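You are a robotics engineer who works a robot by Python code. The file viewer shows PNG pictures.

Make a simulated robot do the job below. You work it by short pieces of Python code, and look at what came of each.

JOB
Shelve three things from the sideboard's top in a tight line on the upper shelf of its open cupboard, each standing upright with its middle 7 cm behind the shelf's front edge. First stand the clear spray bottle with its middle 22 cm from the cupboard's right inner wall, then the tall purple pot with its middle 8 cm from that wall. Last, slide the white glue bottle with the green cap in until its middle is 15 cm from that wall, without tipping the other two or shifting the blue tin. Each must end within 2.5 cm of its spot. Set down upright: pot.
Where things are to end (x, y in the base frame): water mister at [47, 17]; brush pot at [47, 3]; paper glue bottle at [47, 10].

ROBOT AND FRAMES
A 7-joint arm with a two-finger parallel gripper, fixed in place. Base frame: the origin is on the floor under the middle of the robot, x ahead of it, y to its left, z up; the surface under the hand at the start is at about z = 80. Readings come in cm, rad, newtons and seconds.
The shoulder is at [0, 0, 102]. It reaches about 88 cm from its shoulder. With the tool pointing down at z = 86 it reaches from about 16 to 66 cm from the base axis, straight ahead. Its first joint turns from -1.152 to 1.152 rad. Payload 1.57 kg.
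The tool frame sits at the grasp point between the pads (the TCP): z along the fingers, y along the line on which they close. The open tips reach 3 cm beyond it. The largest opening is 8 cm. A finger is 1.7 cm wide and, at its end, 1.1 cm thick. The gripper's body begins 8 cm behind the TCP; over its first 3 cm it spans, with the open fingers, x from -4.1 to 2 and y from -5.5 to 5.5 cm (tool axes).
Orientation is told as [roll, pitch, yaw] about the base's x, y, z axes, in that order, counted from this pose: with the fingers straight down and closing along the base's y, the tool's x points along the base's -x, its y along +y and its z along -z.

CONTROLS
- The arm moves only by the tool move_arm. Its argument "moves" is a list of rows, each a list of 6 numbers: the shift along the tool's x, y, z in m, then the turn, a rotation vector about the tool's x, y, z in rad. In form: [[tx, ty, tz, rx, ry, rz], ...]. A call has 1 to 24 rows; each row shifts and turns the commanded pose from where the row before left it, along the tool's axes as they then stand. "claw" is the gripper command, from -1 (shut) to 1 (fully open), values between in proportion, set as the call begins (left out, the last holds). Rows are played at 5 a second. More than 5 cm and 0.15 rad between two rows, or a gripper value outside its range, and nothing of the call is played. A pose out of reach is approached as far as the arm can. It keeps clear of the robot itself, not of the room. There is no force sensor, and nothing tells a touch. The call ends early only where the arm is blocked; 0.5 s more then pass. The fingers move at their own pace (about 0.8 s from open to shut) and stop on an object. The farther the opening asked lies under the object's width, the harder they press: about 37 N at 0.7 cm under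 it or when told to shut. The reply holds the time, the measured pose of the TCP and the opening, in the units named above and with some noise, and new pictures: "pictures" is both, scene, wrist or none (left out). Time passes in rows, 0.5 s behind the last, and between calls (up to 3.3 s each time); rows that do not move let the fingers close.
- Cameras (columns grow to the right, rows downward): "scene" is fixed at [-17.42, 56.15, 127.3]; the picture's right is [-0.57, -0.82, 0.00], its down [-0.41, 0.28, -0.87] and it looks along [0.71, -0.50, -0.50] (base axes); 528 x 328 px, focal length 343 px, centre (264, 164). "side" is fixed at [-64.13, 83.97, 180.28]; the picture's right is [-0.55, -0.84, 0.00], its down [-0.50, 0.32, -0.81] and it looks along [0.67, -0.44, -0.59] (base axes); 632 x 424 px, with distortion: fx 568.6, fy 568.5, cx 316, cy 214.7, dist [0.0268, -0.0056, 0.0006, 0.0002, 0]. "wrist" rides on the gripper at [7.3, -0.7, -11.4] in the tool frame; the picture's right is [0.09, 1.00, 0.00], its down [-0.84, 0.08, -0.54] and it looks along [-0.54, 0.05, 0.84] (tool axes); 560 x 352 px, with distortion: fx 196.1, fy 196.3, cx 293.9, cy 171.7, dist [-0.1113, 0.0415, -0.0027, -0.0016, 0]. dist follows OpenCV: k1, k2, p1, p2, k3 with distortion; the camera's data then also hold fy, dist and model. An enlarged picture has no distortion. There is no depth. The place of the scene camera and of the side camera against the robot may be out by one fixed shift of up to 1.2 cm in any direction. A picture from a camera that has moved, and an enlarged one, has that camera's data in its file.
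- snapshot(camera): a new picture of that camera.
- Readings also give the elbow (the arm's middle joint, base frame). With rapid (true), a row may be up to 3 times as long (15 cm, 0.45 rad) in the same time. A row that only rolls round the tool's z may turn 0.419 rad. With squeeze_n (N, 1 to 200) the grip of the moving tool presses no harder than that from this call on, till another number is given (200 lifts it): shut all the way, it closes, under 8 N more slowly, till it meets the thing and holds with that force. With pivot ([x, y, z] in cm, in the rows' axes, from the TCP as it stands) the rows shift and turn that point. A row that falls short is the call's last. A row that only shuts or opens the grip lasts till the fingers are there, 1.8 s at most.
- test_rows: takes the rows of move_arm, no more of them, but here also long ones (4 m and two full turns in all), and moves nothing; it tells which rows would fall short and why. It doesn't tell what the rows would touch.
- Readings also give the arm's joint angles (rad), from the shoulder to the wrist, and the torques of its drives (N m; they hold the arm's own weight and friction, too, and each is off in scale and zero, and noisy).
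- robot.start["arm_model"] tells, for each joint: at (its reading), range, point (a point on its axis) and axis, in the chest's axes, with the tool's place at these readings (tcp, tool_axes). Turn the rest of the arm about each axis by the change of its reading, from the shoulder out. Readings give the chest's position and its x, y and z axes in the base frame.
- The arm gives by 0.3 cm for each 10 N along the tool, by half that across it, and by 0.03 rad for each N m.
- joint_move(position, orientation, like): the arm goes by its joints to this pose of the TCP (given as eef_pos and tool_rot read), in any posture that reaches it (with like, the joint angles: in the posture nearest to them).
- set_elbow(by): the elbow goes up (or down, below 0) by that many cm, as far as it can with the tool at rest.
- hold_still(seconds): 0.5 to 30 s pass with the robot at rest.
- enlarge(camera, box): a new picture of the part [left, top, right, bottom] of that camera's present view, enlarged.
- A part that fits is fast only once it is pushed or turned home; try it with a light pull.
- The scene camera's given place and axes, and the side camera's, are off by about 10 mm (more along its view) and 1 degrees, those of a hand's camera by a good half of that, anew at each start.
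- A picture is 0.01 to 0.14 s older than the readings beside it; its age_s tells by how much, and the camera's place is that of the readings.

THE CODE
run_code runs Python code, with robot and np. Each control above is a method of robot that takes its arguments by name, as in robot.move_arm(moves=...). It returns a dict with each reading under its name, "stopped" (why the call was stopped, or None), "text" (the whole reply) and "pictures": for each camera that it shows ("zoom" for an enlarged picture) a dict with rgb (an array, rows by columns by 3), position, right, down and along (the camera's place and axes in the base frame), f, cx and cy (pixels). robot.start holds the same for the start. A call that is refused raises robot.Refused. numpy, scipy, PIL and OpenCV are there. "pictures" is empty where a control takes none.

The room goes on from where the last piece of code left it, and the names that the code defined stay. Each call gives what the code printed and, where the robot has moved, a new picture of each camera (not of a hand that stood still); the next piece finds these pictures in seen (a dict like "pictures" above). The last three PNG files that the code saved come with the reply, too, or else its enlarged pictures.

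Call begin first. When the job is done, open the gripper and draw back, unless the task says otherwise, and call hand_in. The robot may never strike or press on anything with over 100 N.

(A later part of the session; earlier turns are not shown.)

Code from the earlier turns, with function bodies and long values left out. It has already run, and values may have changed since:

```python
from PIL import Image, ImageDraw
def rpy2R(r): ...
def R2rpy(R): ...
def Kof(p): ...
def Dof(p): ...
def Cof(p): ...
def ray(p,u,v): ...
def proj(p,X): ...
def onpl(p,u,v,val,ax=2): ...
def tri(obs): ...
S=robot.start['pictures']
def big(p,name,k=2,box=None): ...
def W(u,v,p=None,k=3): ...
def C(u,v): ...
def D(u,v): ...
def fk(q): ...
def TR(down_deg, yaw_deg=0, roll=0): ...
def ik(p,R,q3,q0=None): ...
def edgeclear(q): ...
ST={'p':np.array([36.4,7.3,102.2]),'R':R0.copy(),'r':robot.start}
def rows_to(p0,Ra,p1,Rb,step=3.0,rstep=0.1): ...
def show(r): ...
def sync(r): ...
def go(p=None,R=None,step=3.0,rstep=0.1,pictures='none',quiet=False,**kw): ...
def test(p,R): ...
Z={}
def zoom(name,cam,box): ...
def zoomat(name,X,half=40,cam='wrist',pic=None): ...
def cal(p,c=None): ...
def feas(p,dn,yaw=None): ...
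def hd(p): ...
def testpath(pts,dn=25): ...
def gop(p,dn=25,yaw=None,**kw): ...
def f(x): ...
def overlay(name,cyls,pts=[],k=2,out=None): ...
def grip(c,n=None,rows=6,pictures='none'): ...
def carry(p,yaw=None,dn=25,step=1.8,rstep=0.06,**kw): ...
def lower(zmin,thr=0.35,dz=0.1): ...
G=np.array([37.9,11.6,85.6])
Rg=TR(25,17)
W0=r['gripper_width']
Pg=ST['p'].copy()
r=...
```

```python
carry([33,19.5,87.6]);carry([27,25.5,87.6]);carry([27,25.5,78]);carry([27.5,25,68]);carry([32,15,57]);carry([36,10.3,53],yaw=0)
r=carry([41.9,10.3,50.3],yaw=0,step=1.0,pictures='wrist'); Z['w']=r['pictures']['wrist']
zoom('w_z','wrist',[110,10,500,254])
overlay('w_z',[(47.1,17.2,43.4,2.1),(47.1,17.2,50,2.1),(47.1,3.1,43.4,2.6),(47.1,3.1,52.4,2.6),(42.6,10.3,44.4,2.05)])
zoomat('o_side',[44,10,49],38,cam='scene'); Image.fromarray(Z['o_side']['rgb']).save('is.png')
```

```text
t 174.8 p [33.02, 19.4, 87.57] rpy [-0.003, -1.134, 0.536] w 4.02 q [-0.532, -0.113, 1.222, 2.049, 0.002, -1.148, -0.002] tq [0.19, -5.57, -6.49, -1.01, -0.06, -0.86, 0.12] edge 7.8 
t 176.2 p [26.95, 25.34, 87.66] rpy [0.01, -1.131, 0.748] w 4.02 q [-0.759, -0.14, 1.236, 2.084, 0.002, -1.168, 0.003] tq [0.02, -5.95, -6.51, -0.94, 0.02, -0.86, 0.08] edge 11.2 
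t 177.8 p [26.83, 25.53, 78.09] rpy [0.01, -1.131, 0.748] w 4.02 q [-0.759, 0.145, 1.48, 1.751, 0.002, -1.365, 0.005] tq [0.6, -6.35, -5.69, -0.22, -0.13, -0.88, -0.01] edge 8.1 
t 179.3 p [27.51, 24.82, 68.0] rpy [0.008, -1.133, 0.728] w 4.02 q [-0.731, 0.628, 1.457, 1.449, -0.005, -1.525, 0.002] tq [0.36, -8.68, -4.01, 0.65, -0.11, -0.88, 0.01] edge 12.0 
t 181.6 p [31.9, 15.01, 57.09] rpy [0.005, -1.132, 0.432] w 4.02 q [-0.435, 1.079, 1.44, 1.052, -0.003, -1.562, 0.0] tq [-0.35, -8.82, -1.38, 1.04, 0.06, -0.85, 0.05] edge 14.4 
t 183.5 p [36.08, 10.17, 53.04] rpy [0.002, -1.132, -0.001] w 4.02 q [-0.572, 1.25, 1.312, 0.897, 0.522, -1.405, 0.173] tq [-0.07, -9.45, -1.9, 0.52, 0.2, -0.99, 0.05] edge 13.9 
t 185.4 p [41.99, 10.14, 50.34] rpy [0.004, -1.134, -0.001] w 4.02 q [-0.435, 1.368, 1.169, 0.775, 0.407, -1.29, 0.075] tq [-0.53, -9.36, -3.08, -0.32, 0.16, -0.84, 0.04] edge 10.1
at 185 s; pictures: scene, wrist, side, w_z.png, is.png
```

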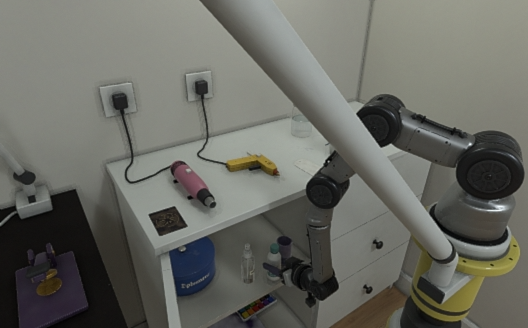

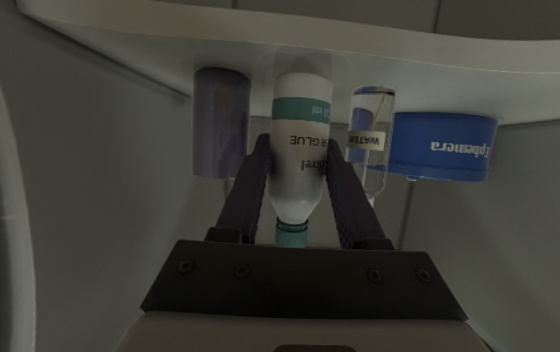

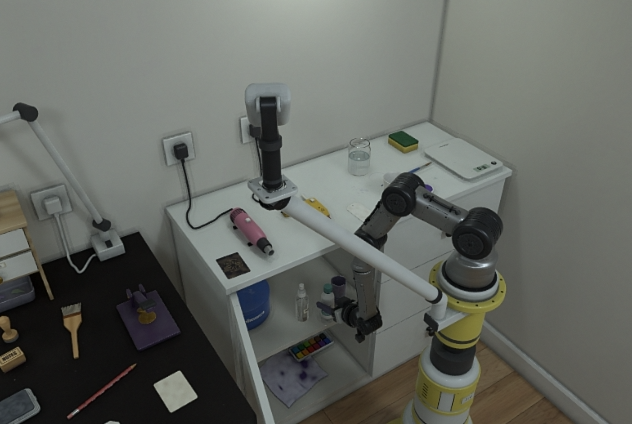

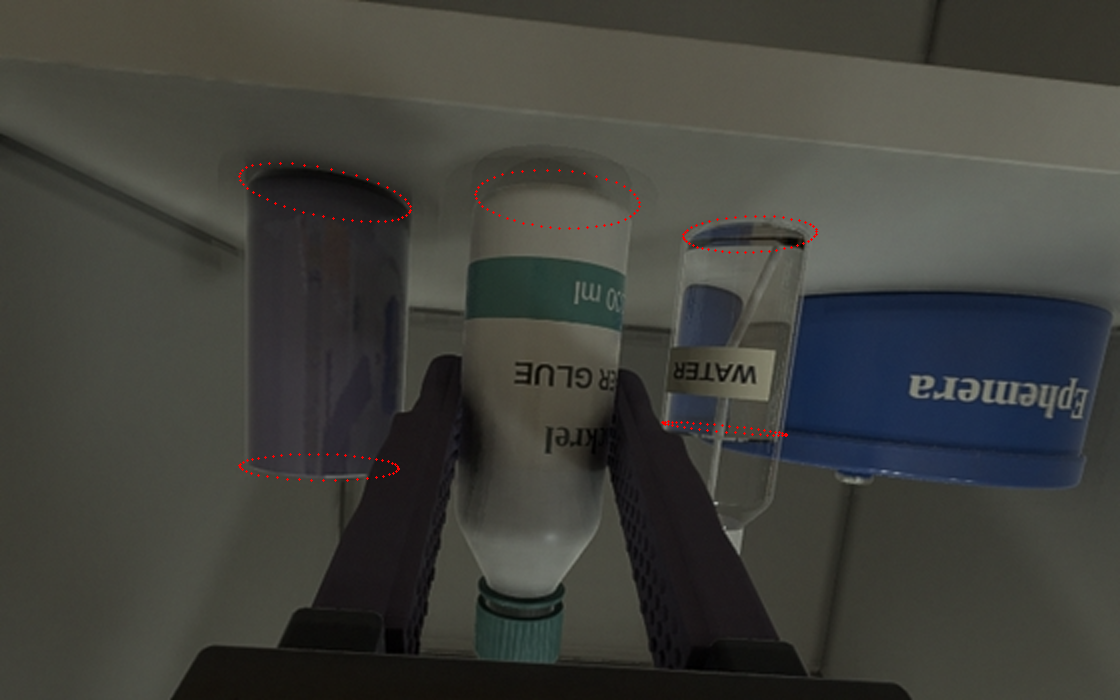

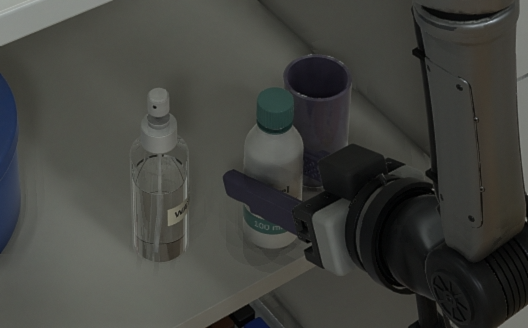

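```python
go([41.9,10.3,49.8],step=0.3)
ok=lower(48.9,thr=0.25,dz=0.07)
if ok:
    z=ST['p'][2]+0.02
    for x in (43,44.1,45.2,46.4):
        r=go([x,10.3,z],step=0.3)
        if abs(r['gripper_width']-W0)>0.12 or abs(r['joint torques'][5]+0.8)>1.2: print('halt');break
zoom('w_z','wrist',[80,10,530,290])
Image.fromarray(Z['w_z']['rgb']).resize((1120,700)).save('wz.png')
zoomat('o_side',[46,10,49],38,cam='scene'); Image.fromarray(Z['o_side']['rgb']).save('is.png')
```

```text
t 186.2 p [41.9, 10.22, 49.85] rpy [0.004, -1.134, -0.001] w 4.02 q [-0.44, 1.393, 1.157, 0.757, 0.414, -1.285, 0.075] tq [0.59, -9.87, -2.98, -0.44, -0.1, -0.92, 0.0] edge 10.2 
49.73 [41.91, 10.1, 49.67] -1.134 4.02 -10.7 -2.93 0.02 -0.89
49.66 [41.82, 10.21, 49.64] -1.132 4.02 -10.12 -3.1 -0.4 -0.94
49.59 [41.83, 10.21, 49.64] -1.132 4.02 -9.95 -3.25 -0.53 -0.91
49.52 [41.83, 10.21, 49.61] -1.132 4.02 -9.52 -2.96 -0.53 -0.88
49.45 [41.89, 10.2, 49.5] -1.132 4.02 -10.18 -2.84 -0.6 -1.02
49.38 [42.02, 10.12, 49.48] -1.134 4.02 -9.54 -2.93 -0.42 -0.91
49.31 [42.04, 10.16, 49.47] -1.137 4.02 -9.41 -1.83 0.35 -0.23
contact
t 190.8 p [42.9, 10.36, 49.43] rpy [0.003, -1.135, -0.002] w 4.02 q [-0.424, 1.415, 1.129, 0.737, 0.401, -1.262, 0.061] tq [0.14, -9.05, -3.11, -0.18, -0.01, -0.57, 0.0] edge 9.6 
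t 192.1 p [44.07, 10.26, 49.55] rpy [0.004, -1.135, -0.004] w 4.02 q [-0.405, 1.424, 1.107, 0.724, 0.386, -1.239, 0.049] tq [0.0, -9.89, -2.53, 0.15, -0.01, -0.51, 0.05] edge 9.0 
t 193.2 p [45.24, 10.35, 49.46] rpy [0.004, -1.135, -0.002] w 4.02 q [-0.386, 1.429, 1.084, 0.714, 0.372, -1.213, 0.037] tq [0.63, -10.18, -2.8, -0.11, -0.06, -0.72, 0.04] edge 8.2 
t 194.3 p [46.38, 10.25, 49.63] rpy [0.004, -1.135, -0.002] w 4.02 q [-0.37, 1.438, 1.061, 0.7, 0.36, -1.187, 0.024] tq [0.29, -10.05, -3.08, -0.48, -0.05, -0.79, 0.03] edge 7.6
at 194 s; pictures: scene, wrist, side, wz.png, is.png
```

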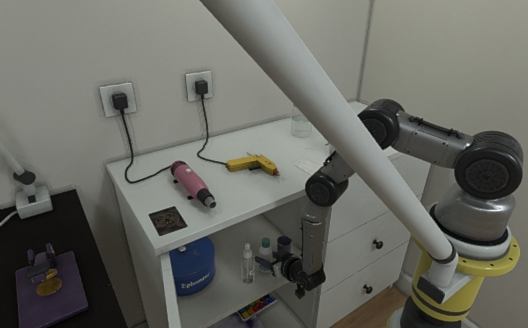

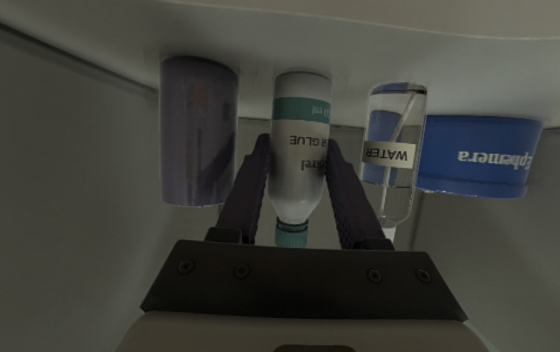

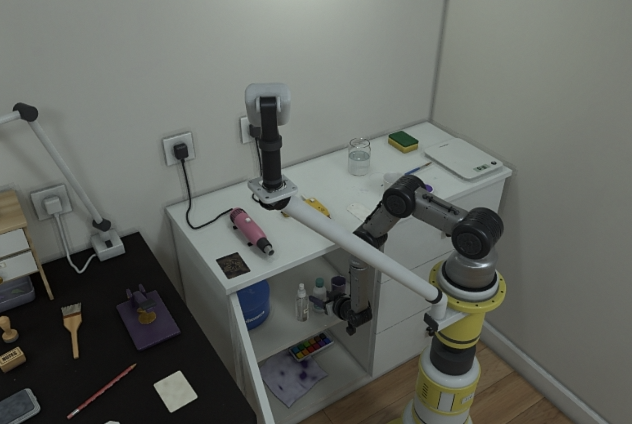

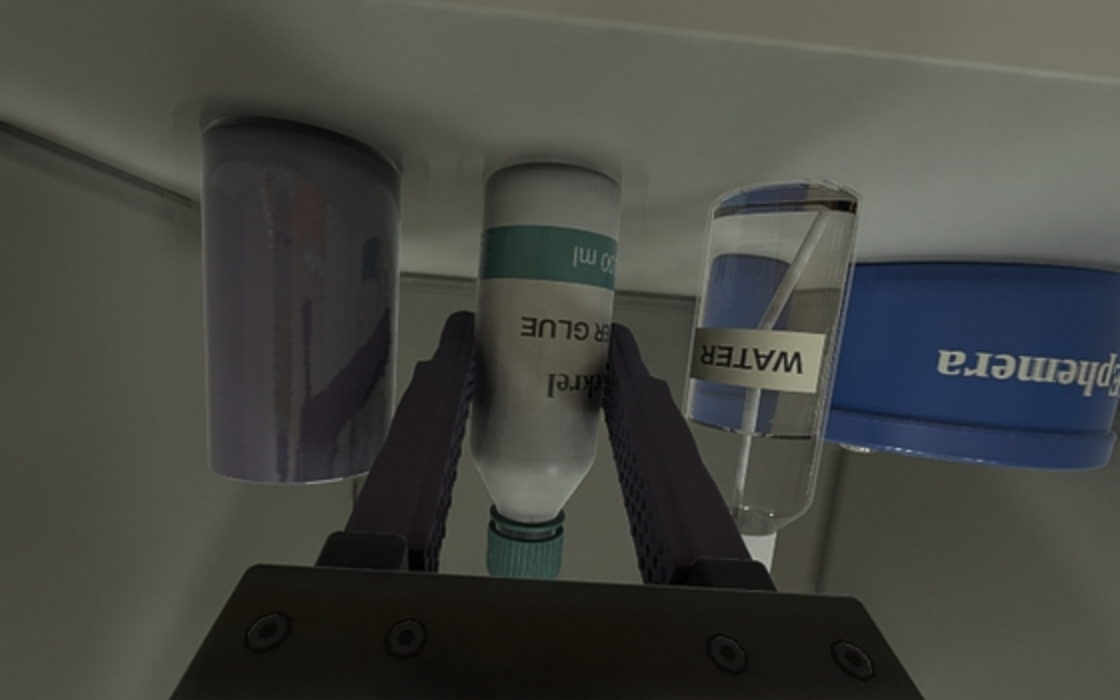

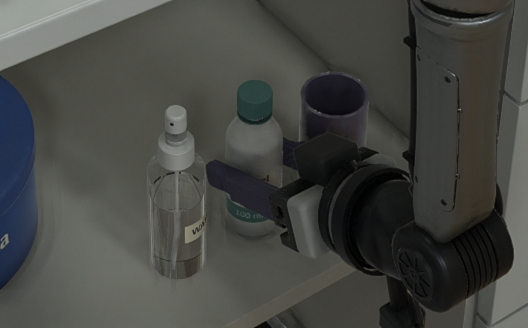

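```python
grip(0.3,rows=5)
Rc=ST['R']
go(ST['p']-4*Rc[:,2],step=0.6)
go(ST['p']-5*Rc[:,2],step=1.2)
r=gop([33,10,57],dn=32,yaw=4,claw=1.0,pictures='wrist'); Z['x']=r['pictures']['wrist']
zoomat('x_all',[47.1,10,50],85,pic=Z['x'])
overlay('x_all',[(47,17,43.4,2.1),(47,17,57.7,.7),(47,3,43.4,2.6),(47,3,52.4,2.6),(47,10,43.4,2.05),(47,10,55.85,1.3)],[[40.1,0,43.4],[40.1,10,43.4],[40.1,20,43.4],[61.0,32.54,53.3]])
zoomat('o_side',[50,16,49],48,cam='scene'); Image.fromarray(Z['o_side']['rgb']).save('is.png')
```

```text
t 195.7 p [46.38, 10.25, 49.63] rpy [0.004, -1.135, -0.002] w 5.21 q [-0.37, 1.438, 1.061, 0.7, 0.36, -1.189, 0.024] tq [0.25, -10.57, -3.36, -0.38, -0.03, -0.8, 0.04] edge 7.6 
t 197.6 p [42.7, 10.17, 50.99] rpy [0.004, -1.135, -0.004] w 5.21 q [-0.421, 1.346, 1.164, 0.789, 0.396, -1.279, 0.068] tq [-0.39, -10.34, -2.69, -0.22, 0.08, -0.83, 0.07] edge 9.4 
t 199.0 p [38.16, 10.25, 53.17] rpy [0.003, -1.131, -0.001] w 5.21 q [-0.511, 1.239, 1.281, 0.895, 0.466, -1.375, 0.136] tq [0.17, -8.77, -2.41, 0.07, 0.14, -0.83, 0.01] edge 12.3 
t 200.1 p [32.97, 9.83, 56.99] rpy [0.005, -1.014, 0.062] w 8.02 q [-0.545, 0.99, 1.419, 1.143, 0.408, -1.384, 0.19] tq [-0.19, -7.28, -1.91, 0.99, 0.22, -0.79, 0.06] edge 15.5
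at 200 s; pictures: scene, wrist, side, x_all.png, is.png
```

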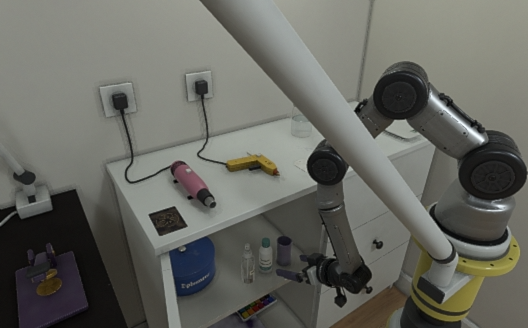

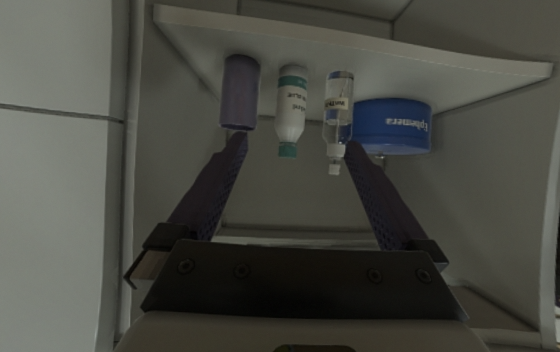

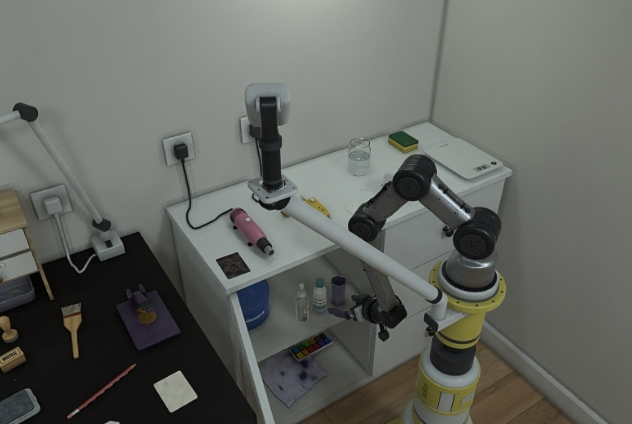

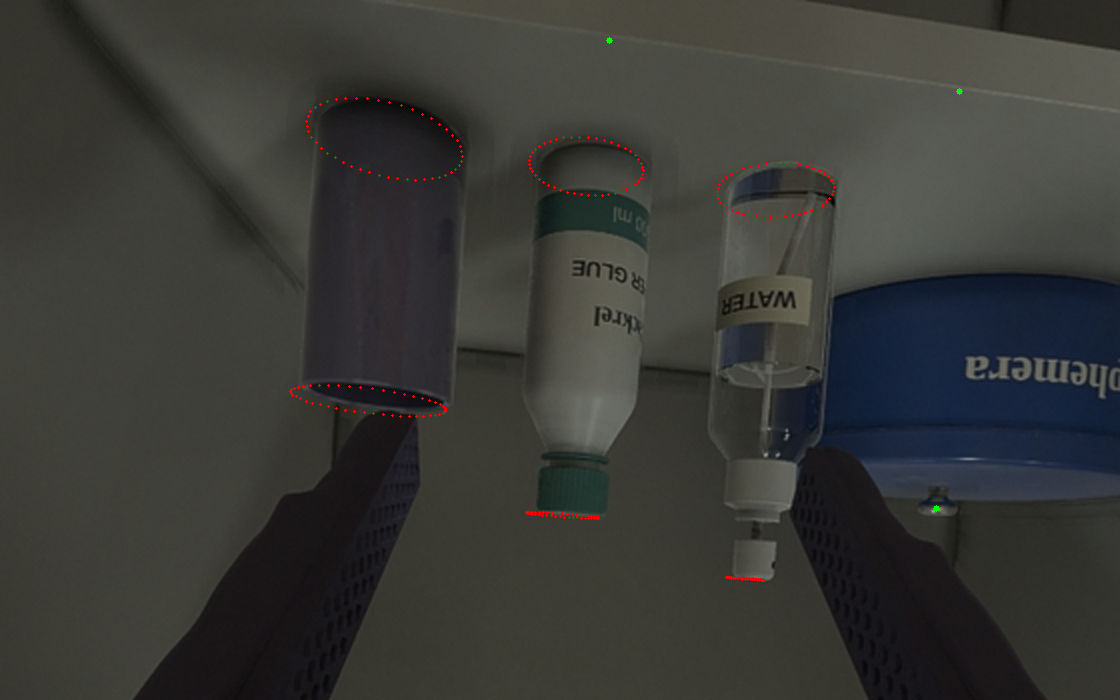

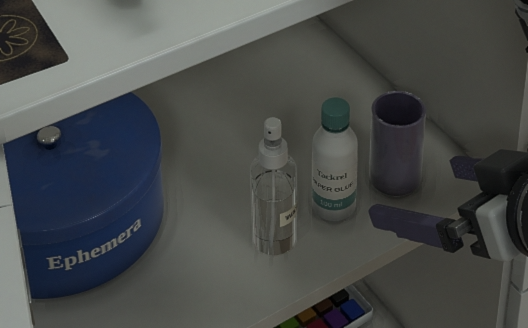

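```python
gop([29,20,60]);gop([25.5,27,69]);gop([25.5,27,82]);gop([26,27,104])
r=robot.hold_still(seconds=2)
outs=[]
for cam,box in (('scene',(90,80,450,328)),('side',(160,110,520,400))):
    b=robot.snapshot(camera=cam)['pictures'][cam]['rgb'];a=S[cam]['rgb']
    d=np.clip(np.abs(a.astype(int)-b.astype(int))*4,0,255).astype(np.uint8)
    x0,y0,x1,y1=box
    im=np.hstack([t[y0:y1,x0:x1] for t in (a,b,d)])
    Image.fromarray(im).resize((im.shape[1]*3//2,im.shape[0]*3//2),Image.LANCZOS).save('cmp_'+cam+'.png')
```

```text
t 201.6 p [28.95, 20.02, 60.11] rpy [0.007, -1.136, 0.597] w 8.02 q [-0.604, 0.948, 1.482, 1.152, 0.0, -1.576, 0.003] tq [0.58, -7.6, -1.93, 0.77, -0.15, -0.9, -0.04] edge 17.2 
t 202.8 p [25.44, 26.84, 69.19] rpy [0.005, -1.135, 0.807] w 8.02 q [-0.817, 0.569, 1.477, 1.477, 0.003, -1.515, 0.003] tq [-0.28, -7.19, -3.52, 0.44, -0.01, -0.84, 0.08] edge 12.7 
t 204.3 p [25.67, 27.01, 82.17] rpy [0.007, -1.138, 0.806] w 8.02 q [-0.812, 0.103, 1.311, 1.948, -0.002, -1.354, 0.002] tq [-0.35, -5.95, -5.17, -0.36, 0.05, -0.86, 0.05] edge 9.8 
t 206.4 p [26.22, 26.67, 104.37] rpy [0.005, -1.134, 0.801] w 8.02 q [-0.784, -0.403, 0.606, 2.37, -0.035, -0.565, 0.023] tq [0.16, -2.33, -5.13, -3.15, 0.03, -0.82, -0.02] edge 25.8
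at 208 s; pictures: scene, wrist, side, cmp_scene.png, cmp_side.png
```

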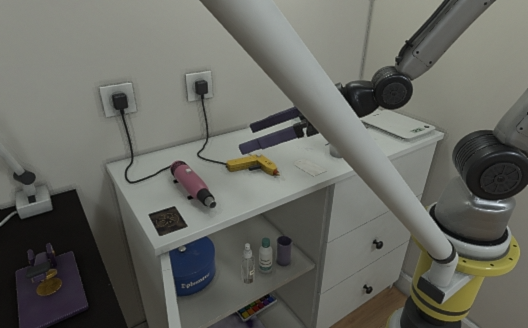

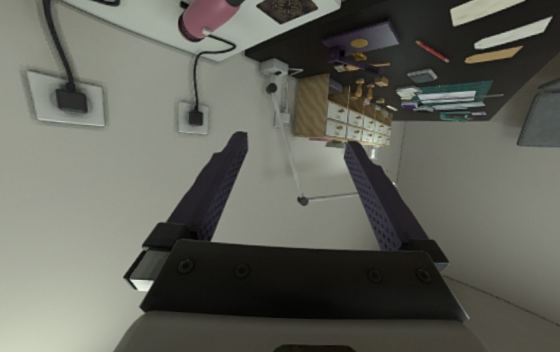

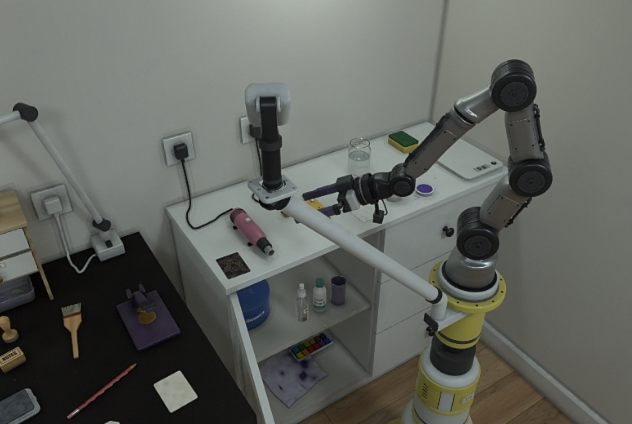

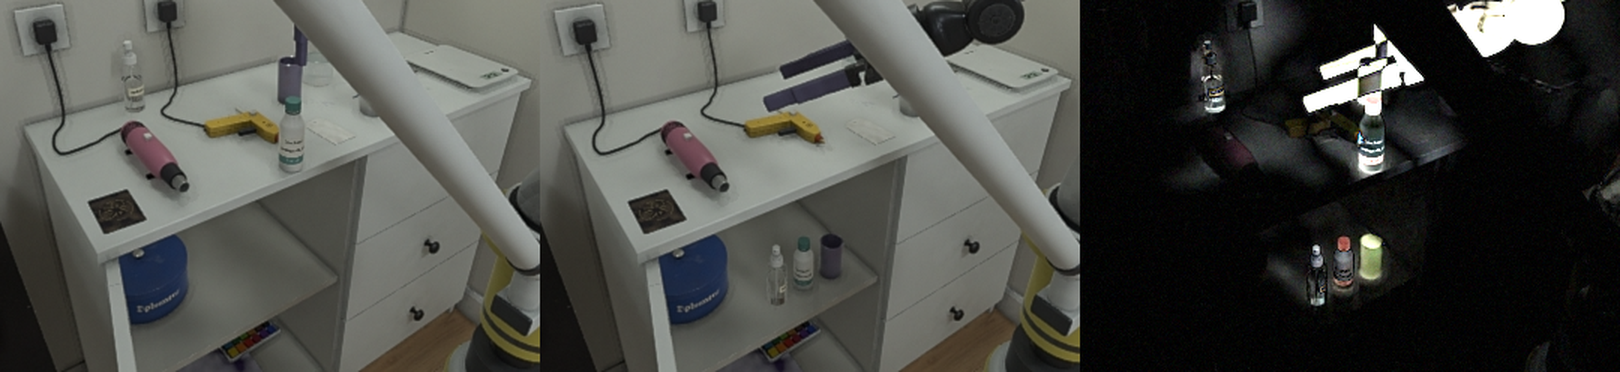

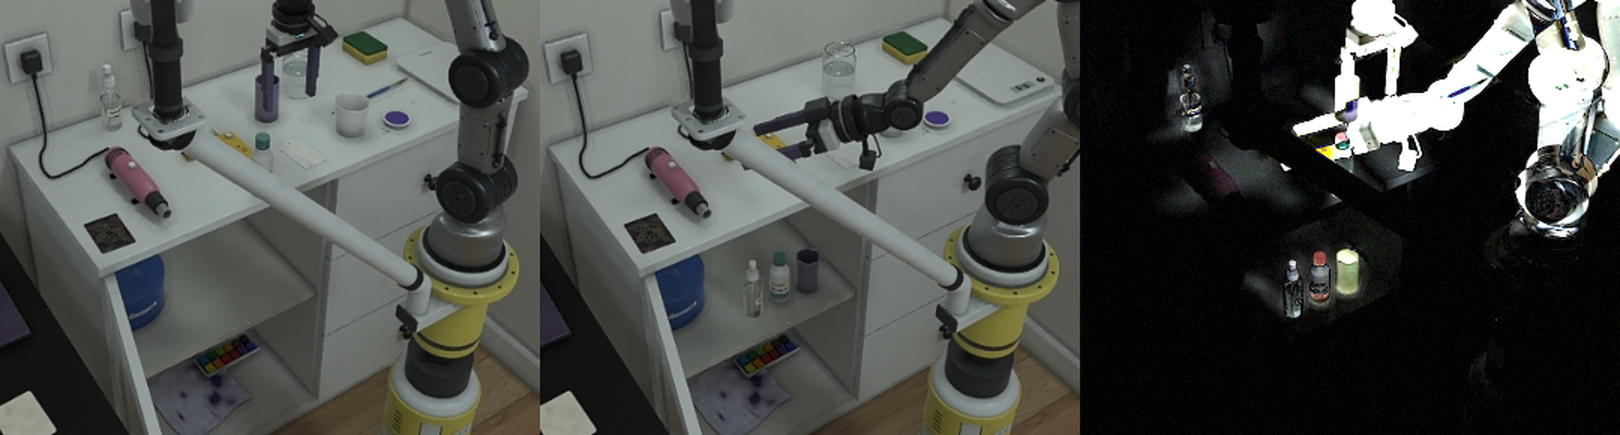

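Request:
hand_in()

```text
Handed in.
```

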